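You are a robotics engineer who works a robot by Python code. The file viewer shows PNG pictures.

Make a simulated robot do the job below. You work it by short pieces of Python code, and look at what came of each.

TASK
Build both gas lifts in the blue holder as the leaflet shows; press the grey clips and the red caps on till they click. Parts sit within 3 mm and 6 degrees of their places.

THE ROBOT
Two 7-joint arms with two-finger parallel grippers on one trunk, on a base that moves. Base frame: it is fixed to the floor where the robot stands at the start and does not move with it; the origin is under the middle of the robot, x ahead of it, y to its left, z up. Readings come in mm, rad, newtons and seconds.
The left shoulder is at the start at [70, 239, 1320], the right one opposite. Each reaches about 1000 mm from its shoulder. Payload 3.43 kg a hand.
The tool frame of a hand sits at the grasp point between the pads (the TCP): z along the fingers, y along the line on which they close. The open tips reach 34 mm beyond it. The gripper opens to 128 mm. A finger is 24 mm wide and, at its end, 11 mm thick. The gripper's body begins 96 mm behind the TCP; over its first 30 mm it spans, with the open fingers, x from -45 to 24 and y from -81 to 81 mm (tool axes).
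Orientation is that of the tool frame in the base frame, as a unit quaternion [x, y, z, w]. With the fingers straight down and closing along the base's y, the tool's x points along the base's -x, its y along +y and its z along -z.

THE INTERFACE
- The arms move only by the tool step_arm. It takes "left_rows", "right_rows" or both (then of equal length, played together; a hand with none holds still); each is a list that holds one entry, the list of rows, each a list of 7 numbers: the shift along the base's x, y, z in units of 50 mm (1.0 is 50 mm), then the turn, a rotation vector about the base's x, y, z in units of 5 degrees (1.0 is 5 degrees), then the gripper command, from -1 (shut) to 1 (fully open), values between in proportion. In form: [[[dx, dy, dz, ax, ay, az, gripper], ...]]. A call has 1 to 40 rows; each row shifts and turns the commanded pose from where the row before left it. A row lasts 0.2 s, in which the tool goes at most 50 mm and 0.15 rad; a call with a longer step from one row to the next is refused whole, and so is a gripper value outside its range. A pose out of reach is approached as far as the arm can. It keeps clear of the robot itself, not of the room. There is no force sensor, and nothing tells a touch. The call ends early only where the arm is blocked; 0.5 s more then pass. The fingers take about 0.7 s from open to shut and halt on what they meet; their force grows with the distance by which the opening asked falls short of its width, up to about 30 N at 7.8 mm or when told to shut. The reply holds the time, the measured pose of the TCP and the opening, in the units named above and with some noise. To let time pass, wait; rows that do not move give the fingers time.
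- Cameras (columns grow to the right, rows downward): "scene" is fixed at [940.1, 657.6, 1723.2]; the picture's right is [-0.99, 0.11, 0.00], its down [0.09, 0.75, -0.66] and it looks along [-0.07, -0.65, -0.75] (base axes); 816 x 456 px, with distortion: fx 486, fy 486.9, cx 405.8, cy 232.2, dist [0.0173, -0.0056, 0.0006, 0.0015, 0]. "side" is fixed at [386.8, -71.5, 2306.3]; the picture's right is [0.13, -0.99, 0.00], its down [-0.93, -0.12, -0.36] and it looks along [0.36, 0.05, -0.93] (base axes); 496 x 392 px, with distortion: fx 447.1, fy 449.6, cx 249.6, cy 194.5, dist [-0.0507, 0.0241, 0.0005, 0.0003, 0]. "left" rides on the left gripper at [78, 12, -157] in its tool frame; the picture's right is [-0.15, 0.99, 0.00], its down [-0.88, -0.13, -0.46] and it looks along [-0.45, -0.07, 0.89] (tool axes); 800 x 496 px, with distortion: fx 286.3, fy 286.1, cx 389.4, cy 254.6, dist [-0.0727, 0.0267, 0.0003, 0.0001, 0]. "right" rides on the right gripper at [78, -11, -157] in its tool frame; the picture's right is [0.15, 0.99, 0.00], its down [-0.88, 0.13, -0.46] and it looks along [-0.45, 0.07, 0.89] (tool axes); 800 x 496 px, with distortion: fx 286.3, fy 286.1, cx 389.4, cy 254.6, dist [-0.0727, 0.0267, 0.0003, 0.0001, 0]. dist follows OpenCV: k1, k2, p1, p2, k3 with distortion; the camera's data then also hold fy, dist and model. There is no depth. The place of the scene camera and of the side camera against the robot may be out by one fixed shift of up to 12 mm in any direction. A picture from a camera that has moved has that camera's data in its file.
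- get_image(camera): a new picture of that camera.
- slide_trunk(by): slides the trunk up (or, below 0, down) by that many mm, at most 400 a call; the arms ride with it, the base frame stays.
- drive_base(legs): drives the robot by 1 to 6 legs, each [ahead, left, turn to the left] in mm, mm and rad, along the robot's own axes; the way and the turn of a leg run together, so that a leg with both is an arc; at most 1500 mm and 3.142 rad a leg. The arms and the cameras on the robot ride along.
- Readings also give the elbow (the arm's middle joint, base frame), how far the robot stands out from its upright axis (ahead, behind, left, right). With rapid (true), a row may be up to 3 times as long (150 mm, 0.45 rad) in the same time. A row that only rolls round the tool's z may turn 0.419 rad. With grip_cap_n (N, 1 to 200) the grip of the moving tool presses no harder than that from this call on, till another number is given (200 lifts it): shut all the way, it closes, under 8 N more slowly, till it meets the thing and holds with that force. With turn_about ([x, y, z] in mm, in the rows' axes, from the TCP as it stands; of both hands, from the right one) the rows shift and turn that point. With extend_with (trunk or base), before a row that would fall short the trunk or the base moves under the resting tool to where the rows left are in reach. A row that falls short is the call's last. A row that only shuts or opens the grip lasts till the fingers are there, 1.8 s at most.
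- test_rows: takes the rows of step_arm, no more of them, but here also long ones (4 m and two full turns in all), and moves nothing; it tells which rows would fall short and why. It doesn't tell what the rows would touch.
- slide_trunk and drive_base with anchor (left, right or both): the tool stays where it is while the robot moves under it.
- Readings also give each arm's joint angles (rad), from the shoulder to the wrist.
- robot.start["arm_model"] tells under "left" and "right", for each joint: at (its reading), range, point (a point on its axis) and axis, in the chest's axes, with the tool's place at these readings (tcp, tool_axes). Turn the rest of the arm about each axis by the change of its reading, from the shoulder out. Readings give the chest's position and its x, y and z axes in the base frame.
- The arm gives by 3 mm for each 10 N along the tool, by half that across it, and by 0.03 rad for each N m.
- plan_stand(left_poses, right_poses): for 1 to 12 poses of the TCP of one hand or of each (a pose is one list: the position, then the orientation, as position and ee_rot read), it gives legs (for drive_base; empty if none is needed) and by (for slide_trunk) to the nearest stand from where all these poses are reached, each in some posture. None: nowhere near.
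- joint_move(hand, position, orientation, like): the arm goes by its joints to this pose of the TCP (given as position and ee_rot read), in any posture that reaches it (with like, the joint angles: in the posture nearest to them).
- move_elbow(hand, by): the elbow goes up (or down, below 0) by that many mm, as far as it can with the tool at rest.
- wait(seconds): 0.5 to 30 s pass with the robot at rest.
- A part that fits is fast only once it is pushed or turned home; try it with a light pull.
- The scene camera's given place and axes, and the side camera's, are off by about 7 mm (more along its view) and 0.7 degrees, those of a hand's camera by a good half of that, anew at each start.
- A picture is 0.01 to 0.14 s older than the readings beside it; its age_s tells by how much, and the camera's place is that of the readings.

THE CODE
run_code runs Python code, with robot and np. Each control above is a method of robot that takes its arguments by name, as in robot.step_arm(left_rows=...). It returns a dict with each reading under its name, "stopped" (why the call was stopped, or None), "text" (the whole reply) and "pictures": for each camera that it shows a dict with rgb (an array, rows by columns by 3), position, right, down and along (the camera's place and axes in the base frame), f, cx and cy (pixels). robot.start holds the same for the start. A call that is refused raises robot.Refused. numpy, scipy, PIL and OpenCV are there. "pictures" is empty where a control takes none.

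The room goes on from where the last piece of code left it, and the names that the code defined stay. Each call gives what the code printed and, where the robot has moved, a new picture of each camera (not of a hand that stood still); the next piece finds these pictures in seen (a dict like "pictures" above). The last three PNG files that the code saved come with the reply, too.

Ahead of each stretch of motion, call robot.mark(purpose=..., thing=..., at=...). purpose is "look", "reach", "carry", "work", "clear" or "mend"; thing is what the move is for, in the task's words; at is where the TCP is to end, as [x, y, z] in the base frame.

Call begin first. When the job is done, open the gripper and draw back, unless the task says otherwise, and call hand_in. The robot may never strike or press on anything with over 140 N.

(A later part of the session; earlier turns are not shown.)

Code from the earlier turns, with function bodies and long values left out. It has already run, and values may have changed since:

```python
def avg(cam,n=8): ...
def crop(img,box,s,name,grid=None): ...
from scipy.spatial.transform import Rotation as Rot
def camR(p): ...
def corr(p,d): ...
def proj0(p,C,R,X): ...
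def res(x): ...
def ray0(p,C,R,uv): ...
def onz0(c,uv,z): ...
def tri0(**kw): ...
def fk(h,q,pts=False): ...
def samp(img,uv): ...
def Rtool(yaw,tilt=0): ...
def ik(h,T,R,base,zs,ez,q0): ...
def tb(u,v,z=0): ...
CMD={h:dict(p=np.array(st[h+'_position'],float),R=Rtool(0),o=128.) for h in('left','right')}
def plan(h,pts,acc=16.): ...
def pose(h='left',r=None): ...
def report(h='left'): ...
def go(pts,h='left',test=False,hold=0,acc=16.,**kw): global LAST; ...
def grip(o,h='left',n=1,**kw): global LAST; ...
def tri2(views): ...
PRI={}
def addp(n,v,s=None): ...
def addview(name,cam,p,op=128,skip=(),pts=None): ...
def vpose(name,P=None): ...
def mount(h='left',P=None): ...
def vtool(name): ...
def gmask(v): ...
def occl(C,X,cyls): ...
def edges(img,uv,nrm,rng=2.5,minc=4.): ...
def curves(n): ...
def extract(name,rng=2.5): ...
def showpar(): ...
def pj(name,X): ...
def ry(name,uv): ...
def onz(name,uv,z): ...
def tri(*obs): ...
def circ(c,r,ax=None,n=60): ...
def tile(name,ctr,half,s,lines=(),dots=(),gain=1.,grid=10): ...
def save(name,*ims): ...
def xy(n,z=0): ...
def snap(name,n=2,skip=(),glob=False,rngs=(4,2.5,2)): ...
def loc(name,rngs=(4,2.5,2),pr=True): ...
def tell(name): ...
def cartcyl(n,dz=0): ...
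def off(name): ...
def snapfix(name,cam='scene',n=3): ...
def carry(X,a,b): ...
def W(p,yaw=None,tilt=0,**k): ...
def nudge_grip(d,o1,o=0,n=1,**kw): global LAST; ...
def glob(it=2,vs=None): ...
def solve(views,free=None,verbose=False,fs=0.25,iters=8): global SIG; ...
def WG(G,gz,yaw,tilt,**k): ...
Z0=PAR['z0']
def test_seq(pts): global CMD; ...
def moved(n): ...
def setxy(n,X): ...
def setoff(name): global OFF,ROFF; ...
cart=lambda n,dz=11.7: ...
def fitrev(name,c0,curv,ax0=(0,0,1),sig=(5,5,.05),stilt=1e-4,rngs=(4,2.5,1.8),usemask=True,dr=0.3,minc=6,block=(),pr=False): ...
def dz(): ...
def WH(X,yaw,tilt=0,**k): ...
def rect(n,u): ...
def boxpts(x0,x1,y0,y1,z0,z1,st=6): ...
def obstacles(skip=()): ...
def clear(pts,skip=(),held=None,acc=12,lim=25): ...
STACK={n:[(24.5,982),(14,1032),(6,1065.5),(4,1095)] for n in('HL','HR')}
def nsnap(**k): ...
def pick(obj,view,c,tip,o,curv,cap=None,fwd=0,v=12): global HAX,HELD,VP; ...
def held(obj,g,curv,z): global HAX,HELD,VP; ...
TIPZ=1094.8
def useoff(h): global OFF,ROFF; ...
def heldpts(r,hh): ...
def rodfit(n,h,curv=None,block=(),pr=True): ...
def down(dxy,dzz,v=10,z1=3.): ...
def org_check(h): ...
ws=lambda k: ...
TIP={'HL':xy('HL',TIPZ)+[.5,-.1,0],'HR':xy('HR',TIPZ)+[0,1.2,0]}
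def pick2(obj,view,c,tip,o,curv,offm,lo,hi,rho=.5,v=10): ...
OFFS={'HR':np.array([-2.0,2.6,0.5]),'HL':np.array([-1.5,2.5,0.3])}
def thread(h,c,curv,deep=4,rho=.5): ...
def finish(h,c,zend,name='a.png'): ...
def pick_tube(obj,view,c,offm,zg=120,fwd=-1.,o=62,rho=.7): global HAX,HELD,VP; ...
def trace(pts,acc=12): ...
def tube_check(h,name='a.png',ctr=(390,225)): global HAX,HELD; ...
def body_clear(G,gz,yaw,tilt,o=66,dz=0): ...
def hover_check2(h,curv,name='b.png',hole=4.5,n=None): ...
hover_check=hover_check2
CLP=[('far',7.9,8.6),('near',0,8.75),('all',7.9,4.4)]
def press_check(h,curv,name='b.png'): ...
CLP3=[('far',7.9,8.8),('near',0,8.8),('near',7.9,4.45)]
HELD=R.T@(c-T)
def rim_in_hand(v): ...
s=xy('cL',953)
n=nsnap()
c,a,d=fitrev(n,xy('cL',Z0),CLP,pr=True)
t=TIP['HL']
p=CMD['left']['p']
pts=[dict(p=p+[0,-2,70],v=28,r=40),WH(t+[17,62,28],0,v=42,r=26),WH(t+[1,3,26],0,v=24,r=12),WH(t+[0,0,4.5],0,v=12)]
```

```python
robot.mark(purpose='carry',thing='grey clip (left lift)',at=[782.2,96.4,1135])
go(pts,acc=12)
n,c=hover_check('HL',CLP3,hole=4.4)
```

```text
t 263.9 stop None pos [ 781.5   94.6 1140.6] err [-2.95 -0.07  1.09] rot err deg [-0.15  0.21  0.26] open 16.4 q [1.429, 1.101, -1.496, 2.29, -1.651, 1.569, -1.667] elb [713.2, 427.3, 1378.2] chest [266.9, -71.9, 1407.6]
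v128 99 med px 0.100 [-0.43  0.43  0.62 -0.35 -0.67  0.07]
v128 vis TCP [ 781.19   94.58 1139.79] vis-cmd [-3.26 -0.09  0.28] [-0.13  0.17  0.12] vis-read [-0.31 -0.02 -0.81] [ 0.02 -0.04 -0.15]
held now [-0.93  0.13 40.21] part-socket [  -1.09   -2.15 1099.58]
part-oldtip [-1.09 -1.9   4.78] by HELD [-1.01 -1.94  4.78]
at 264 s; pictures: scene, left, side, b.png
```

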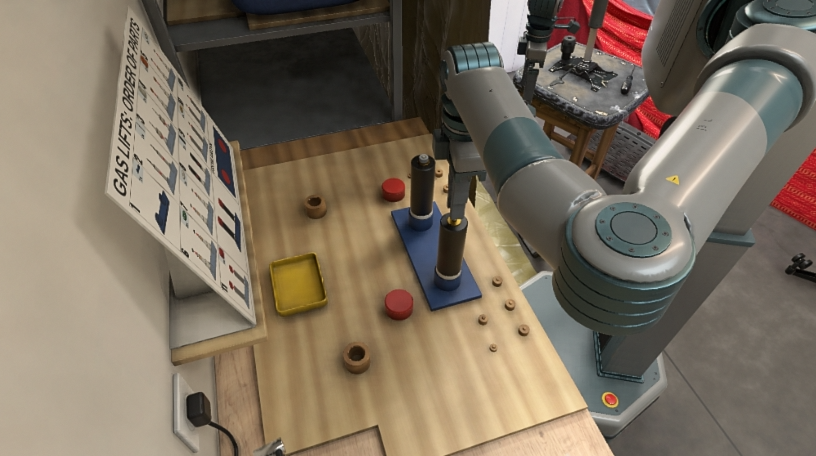

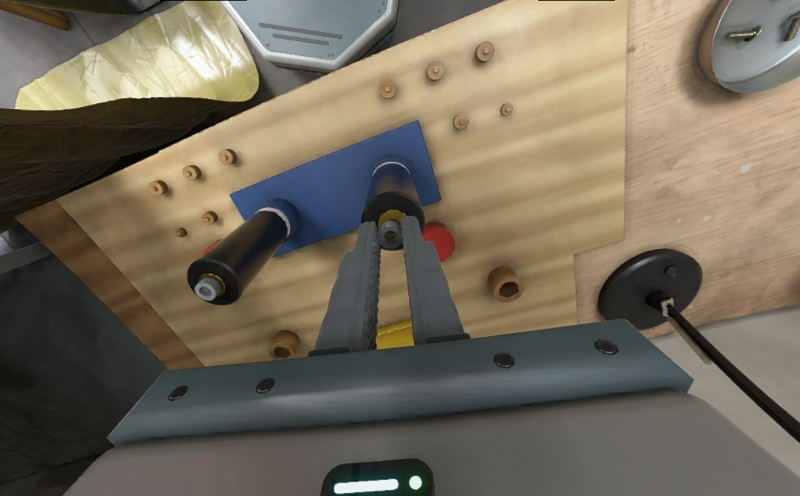

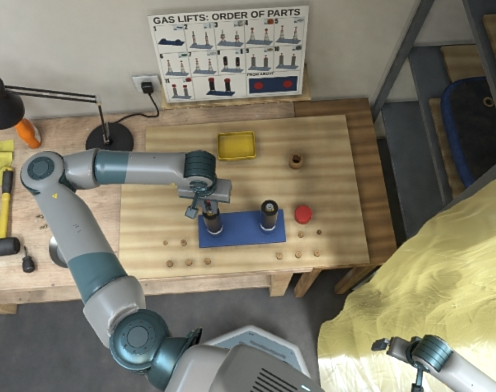

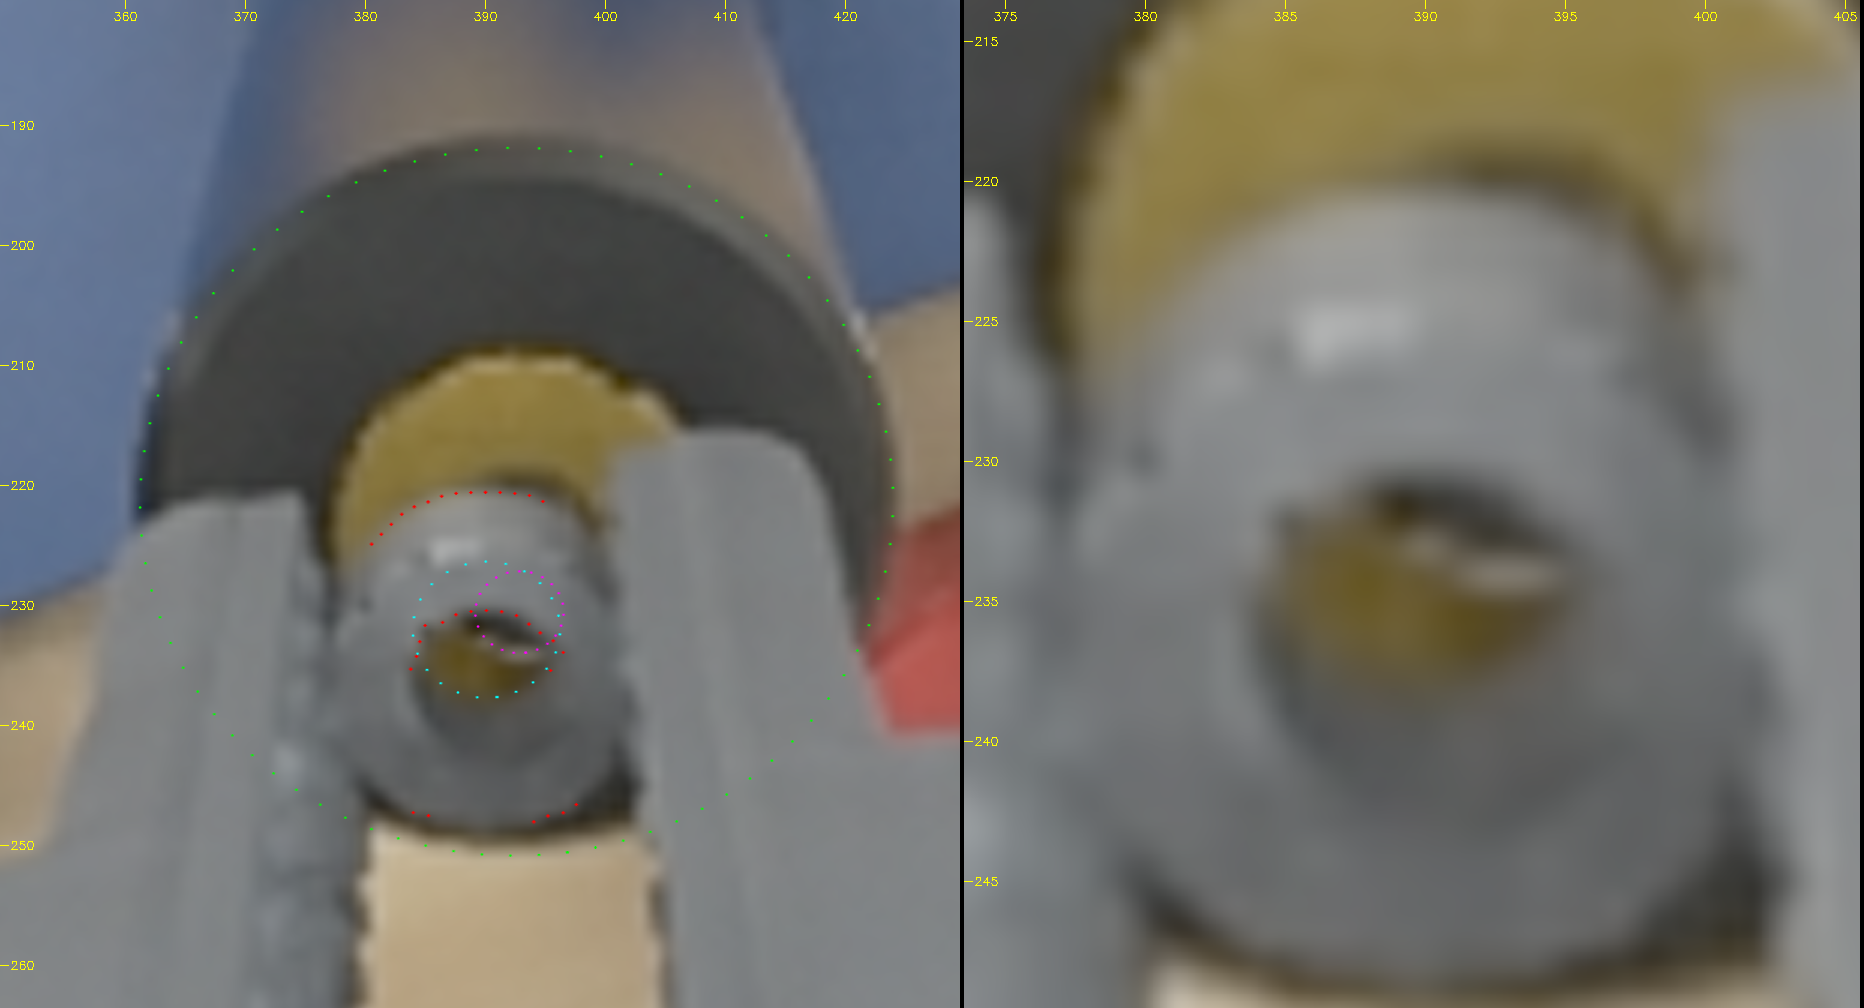

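```python
TIP['HL']=TIP['HL']+[-.4,0,0]
T,R=vtool(n); c=T+R@HELD
n,c=thread('HL',c,CLP3,deep=5,rho=.6)
```

```text
t 265.0 stop None pos [ 781.8   95.8 1131.6] err [-2.88 -0.09  1.76] rot err deg [-0.15  0.21  0.26] open 16.4 q [1.414, 1.107, -1.52, 2.286, -1.682, 1.543, -1.674] elb [711.7, 431.0, 1382.1] chest [266.3, -71.5, 1412.4]
v129 94 med px 0.120 [-0.19 -0.87  0.83  1.55 -0.71  2.21]
v129 vis TCP [ 781.77   96.94 1130.65] vis-cmd [-2.9   1.05  0.81] [-0.1   0.29  0.14] vis-read [-0.03  1.14 -0.95] [ 0.04  0.07 -0.13]
held now [-1.04  0.08 40.21] part-socket [  -0.49    0.17 1090.44]
part-oldtip [-0.09  0.42 -4.36] by HELD [-0.11  0.44 -4.36]
at 265 s; pictures: scene, left, side, b.png
```

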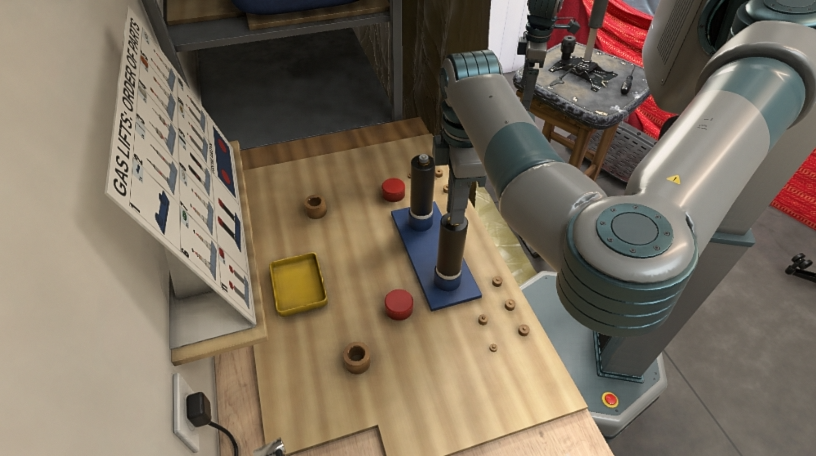

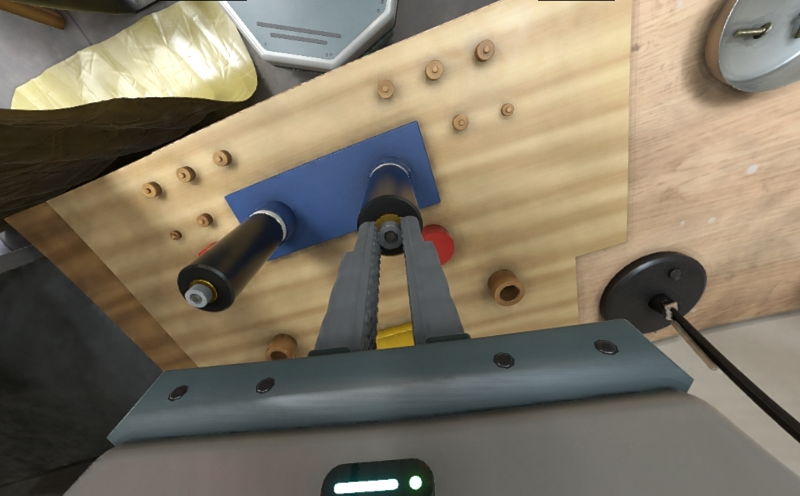

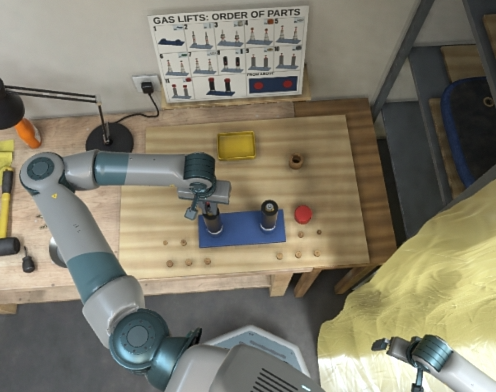

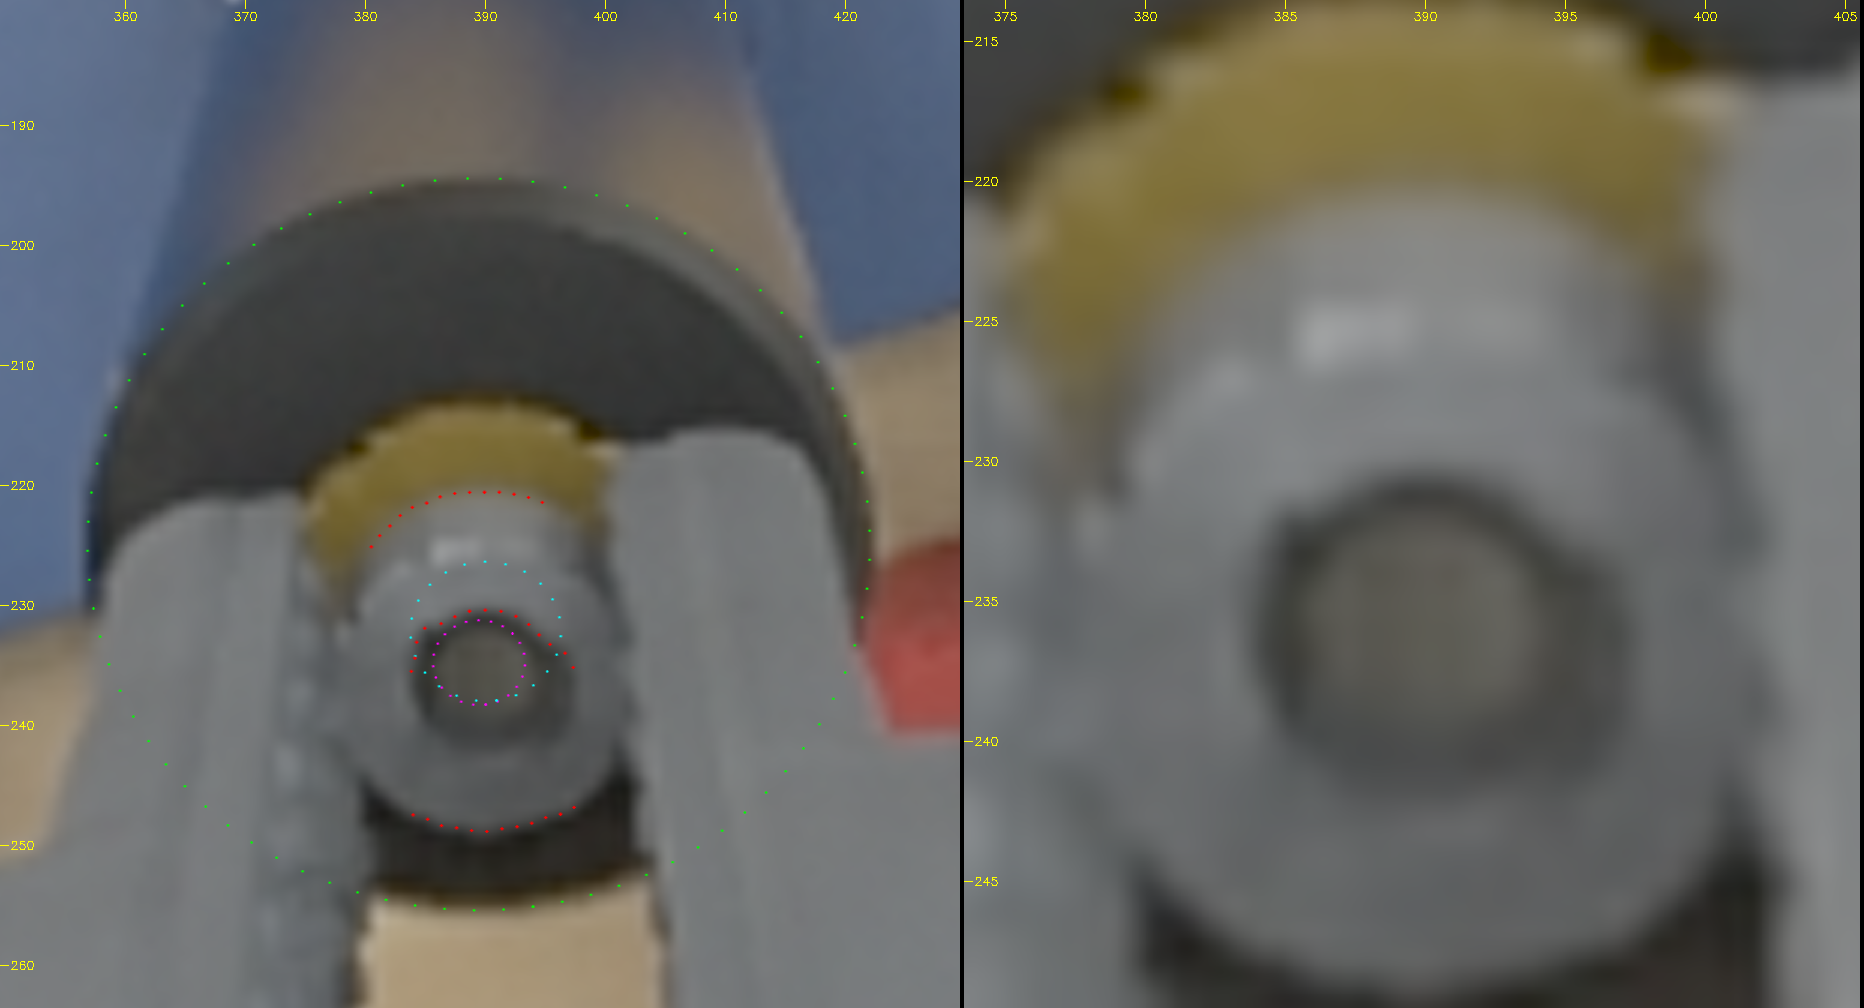

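```python
robot.mark(purpose='work',thing='grey clip (left lift)',at=[781.9,96.5,1123.4])
OFFS['HL']=np.array([-2.6,1.2,.4])
p=CMD['left']['p']
go([dict(p=p+[0,-.4,-6.5],v=4,r=1),dict(p=p+[.2,1.1,-17],v=2.7)],acc=5)
n=press_check('HL',CLP3); print(rim_in_hand(n))
```

```text
t 266.8 stop None pos [ 781.8   96.7 1122.8] err [-3.08 -0.29  9.96] rot err deg [-0.03 -0.13 -0.08] open 16.3 q [1.395, 1.105, -1.525, 2.281, -1.709, 1.531, -1.679] elb [712.2, 431.9, 1375.1] chest [264.1, -73.5, 1412.7]
v130 94 med px 0.120 [ 0.97  0.4   0.22 -0.53  2.06  1.29]
v130 vis TCP [ 782.34   96.51 1122.38] vis-cmd [-2.54 -0.48  9.53] [-0.13 -0.15 -0.05] vis-read [ 0.54 -0.19 -0.42] [-0.1  -0.02  0.03]
in hand [-1.04  0.25 38.22] underside z by HELD 1082.17 xy-tip [ 0.76 -0.01] load ~30 N
(np.float64(196.58), np.float64(259.47))
at 267 s; pictures: scene, left, side, b.png
```

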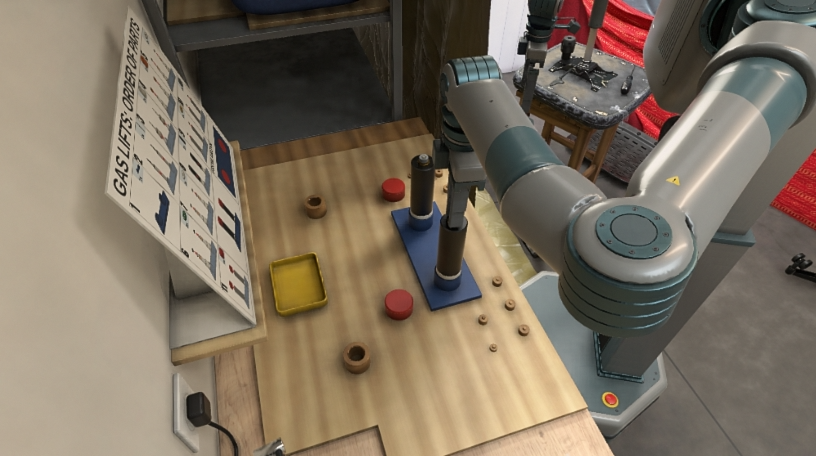

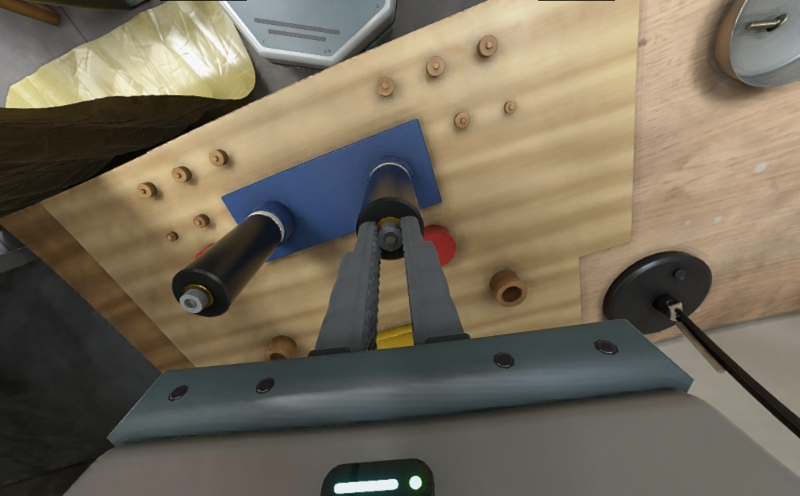

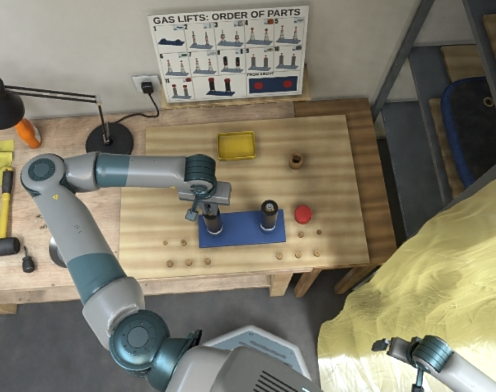

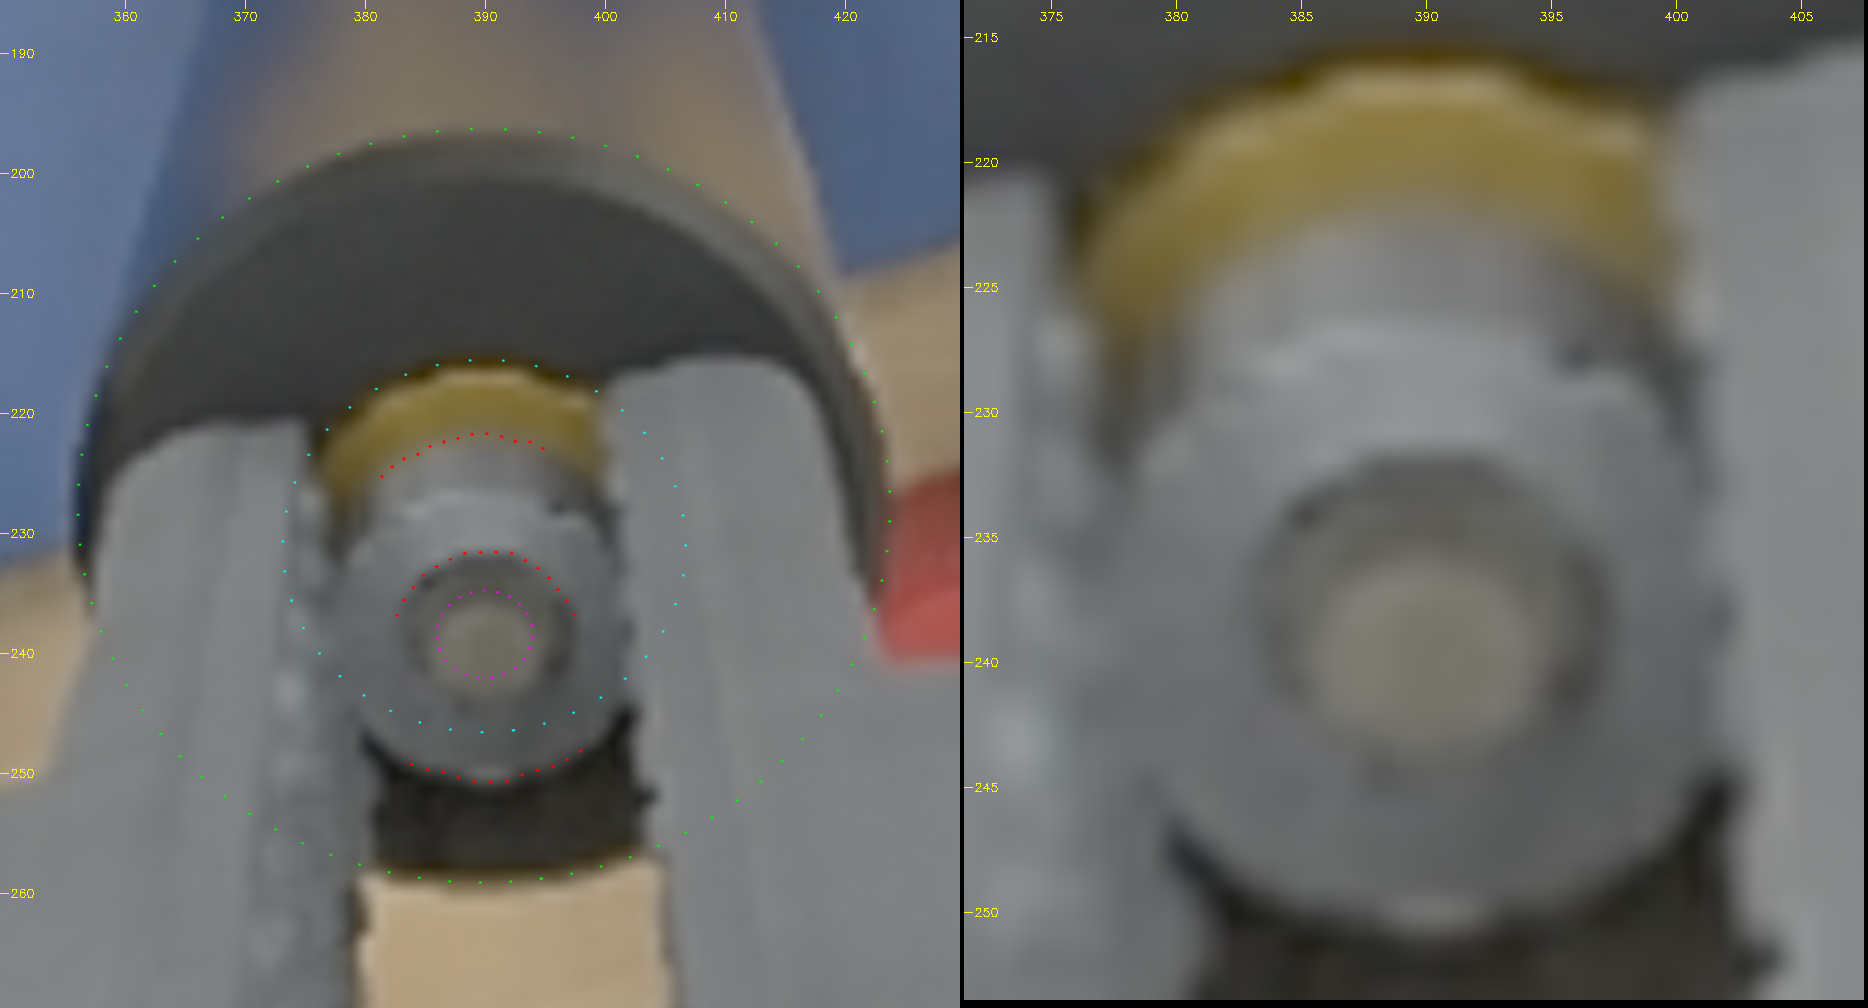

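```python
p=CMD['left']['p']; nP=n; HELD=np.array([-1.04,.2,38.3])
go([dict(p=p+[-.4,-1.6,9.1],v=5,r=1),dict(p=p+[-.4,-1.6,13.9],v=3)],acc=5)
n=press_check('HL',CLP3)
for v in(nP,n): print(v,'TCP z',vtool(v)[0][2].round(2),'rim rows',rim_in_hand(v))
save('a.png',tile(nP,(390,210),(45,60),8,gain=1.6),tile(n,(390,210),(45,60),8,gain=1.6))
```

```text
t 268.1 stop None pos [ 781.7   95.6 1125.9] err [-2.78  0.21 -0.84] rot err deg [0.08 0.21 0.15] open 15.9 q [1.4, 1.103, -1.518, 2.286, -1.695, 1.543, -1.67] elb [711.5, 429.3, 1376.9] chest [267.8, -73.1, 1413.0]
v131 89 med px 0.077 [ 0.45 -0.17  0.28  0.53  0.79  0.48]
v131 vis TCP [ 782.34   95.92 1125.33] vis-cmd [-2.14  0.53 -1.41] [0.05 0.14 0.13] vis-read [ 0.64  0.32 -0.57] [-0.03 -0.08 -0.02]
in hand [-1.03  0.11 38.04] underside z by HELD 1087.03 xy-tip [ 0.58 -0.36] load ~-6 N
v130 TCP z 1122.38 rim rows (np.float64(196.58), np.float64(259.47))
v131 TCP z 1125.33 rim rows (np.float64(196.61), np.float64(259.33))
at 268 s; pictures: scene, left, side, b.png, a.png
```

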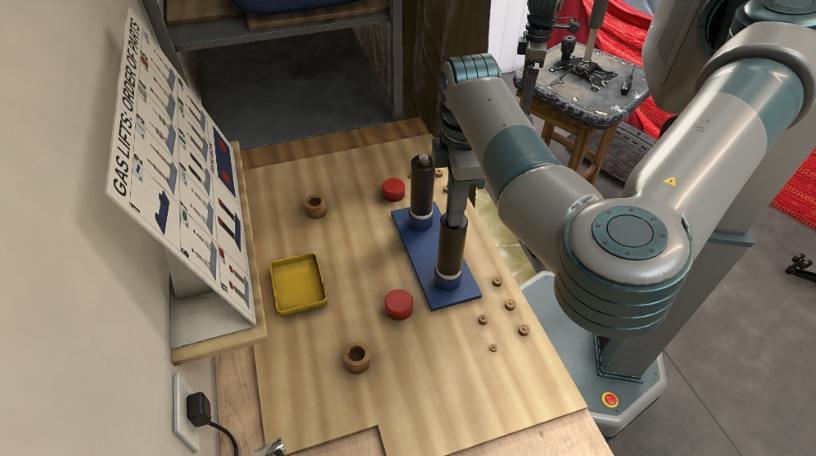

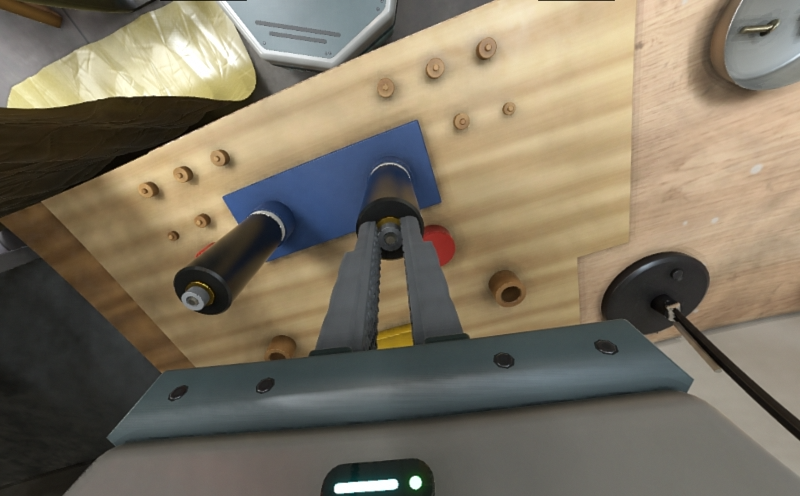

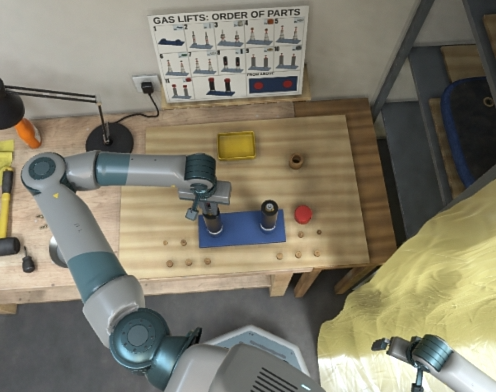

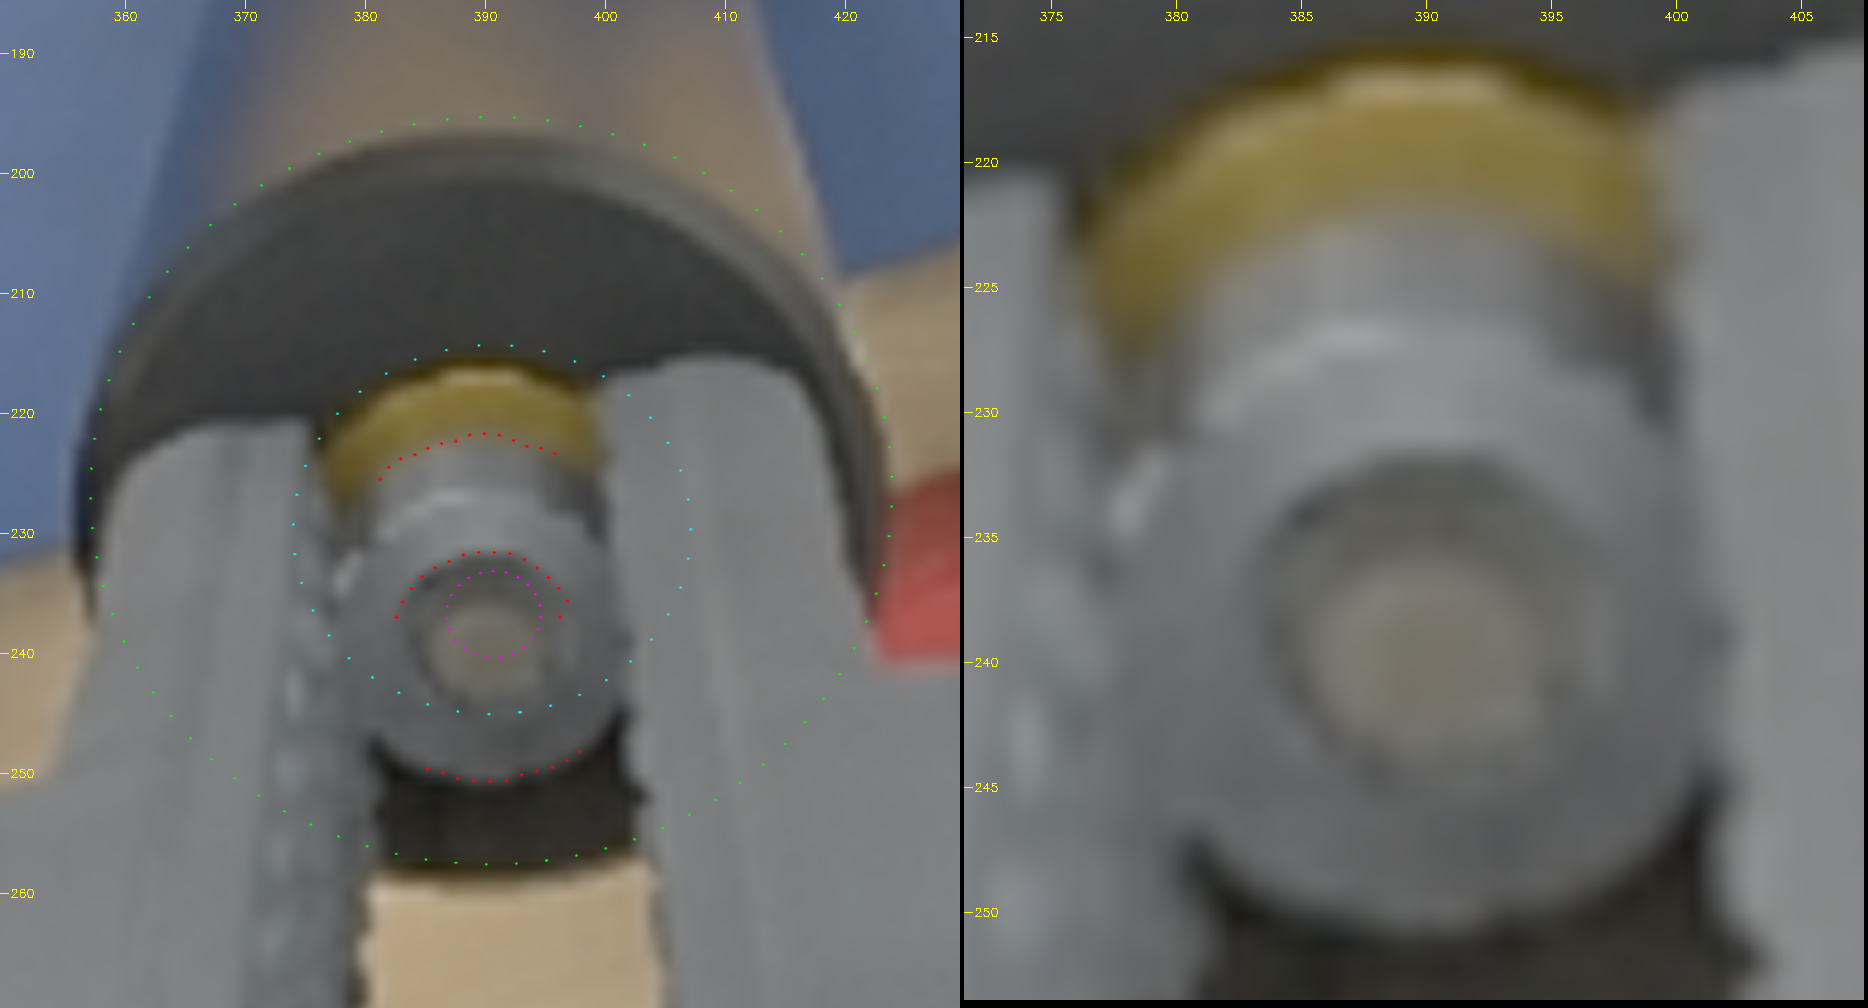

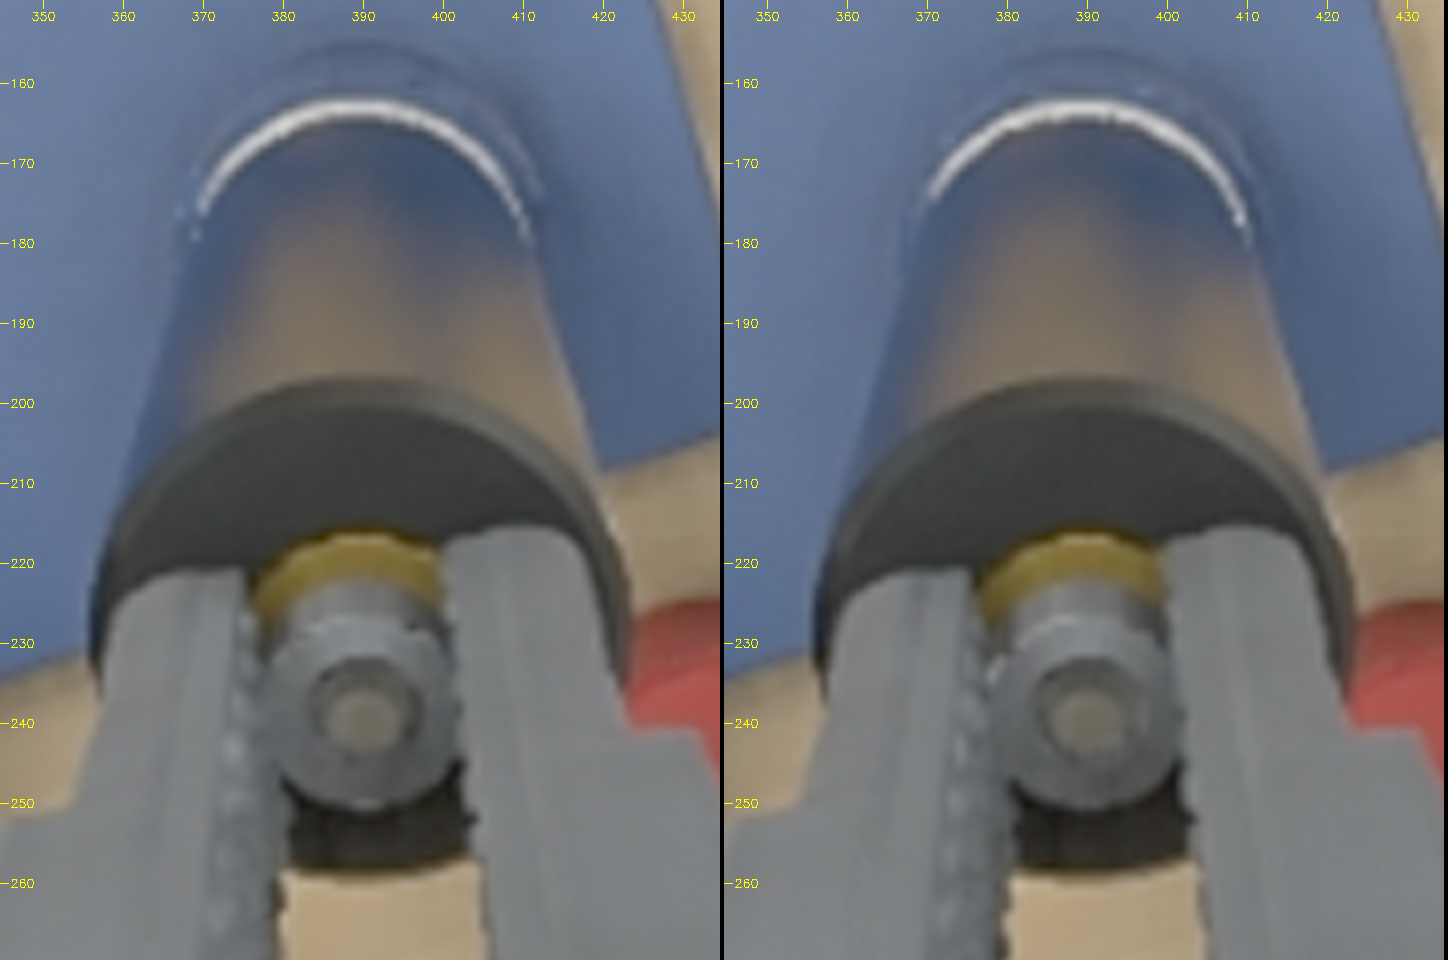

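```python
p=CMD['left']['p']
go([dict(p=p+[-.1,.3,-5.3],v=3)],acc=5)
STACK['HL']=[(25,1080.5),(12,1083.5),(9,1092),(4,1095)]
robot.mark(purpose='clear',thing='grey clip (left lift)',at=[812,100,1142])
grip(40)
n=nsnap(); nCL=n; print(rim_in_hand(n)); save('b.png',tile(n,(390,228),(40,42),12,[circ(TIP['HL'],2.7,n=24),circ(TIP['HL']-[0,0,12.2],12,n=40),circ(TIP['HL']-[0,0,16.2],24.6,n=80)],gain=1.6),tile(n,(390,234),(18,20),25,gain=1.8,grid=5))
print({k:v for k,v in PRI.items() if k.startswith(('v131','cup','shL'))})
save('a.png',tile('v94',(350,190),(130,100),6,gain=1.1))
```

```text
t 269.0 stop None pos [ 780.6   94.8 1122.7] err [-3.78 -0.89  1.26] rot err deg [0.08 0.1  0.15] open 15.9 q [1.393, 1.103, -1.522, 2.29, -1.707, 1.538, -1.667] elb [712.4, 427.2, 1374.5] chest [267.6, -73.1, 1413.2]
t 269.9 stop None pos [ 780.2   95.1 1122.4] err [-4.18 -0.59  0.96] rot err deg [0.08 0.1  0.15] open 39.9 q [1.391, 1.103, -1.522, 2.288, -1.707, 1.538, -1.669] elb [712.2, 428.8, 1376.1] chest [266.8, -72.0, 1413.0]
v132 64 med px 0.113 [-0.59  0.24  0.18 -0.64 -1.03  0.83]
v132 vis TCP [ 780.51   96.9  1121.89] vis-cmd [-3.86  1.21  0.45] [-0.11  0.02  0.11] vis-read [ 0.31  1.8  -0.51] [-0.19 -0.08 -0.04]
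(np.float64(197.15), np.float64(260.02))
{'cup_r': (22.0, 3), 'cup_z': (920.0, 8), 'shL_x': (979.2974529960052, 10), 'shL_y': (249.960622954975, 10), 'v131_0': (0.0, 1.0), 'v131_1': (0.0, 1.0), 'v131_2': (0.0, 1.0), 'v131_3': (0.0, 0.002), 'v131_4': (0.0, 0.002), 'v131_5': (0.0, 0.002)}
at 270 s; pictures: scene, left, side, b.png, a.png
```

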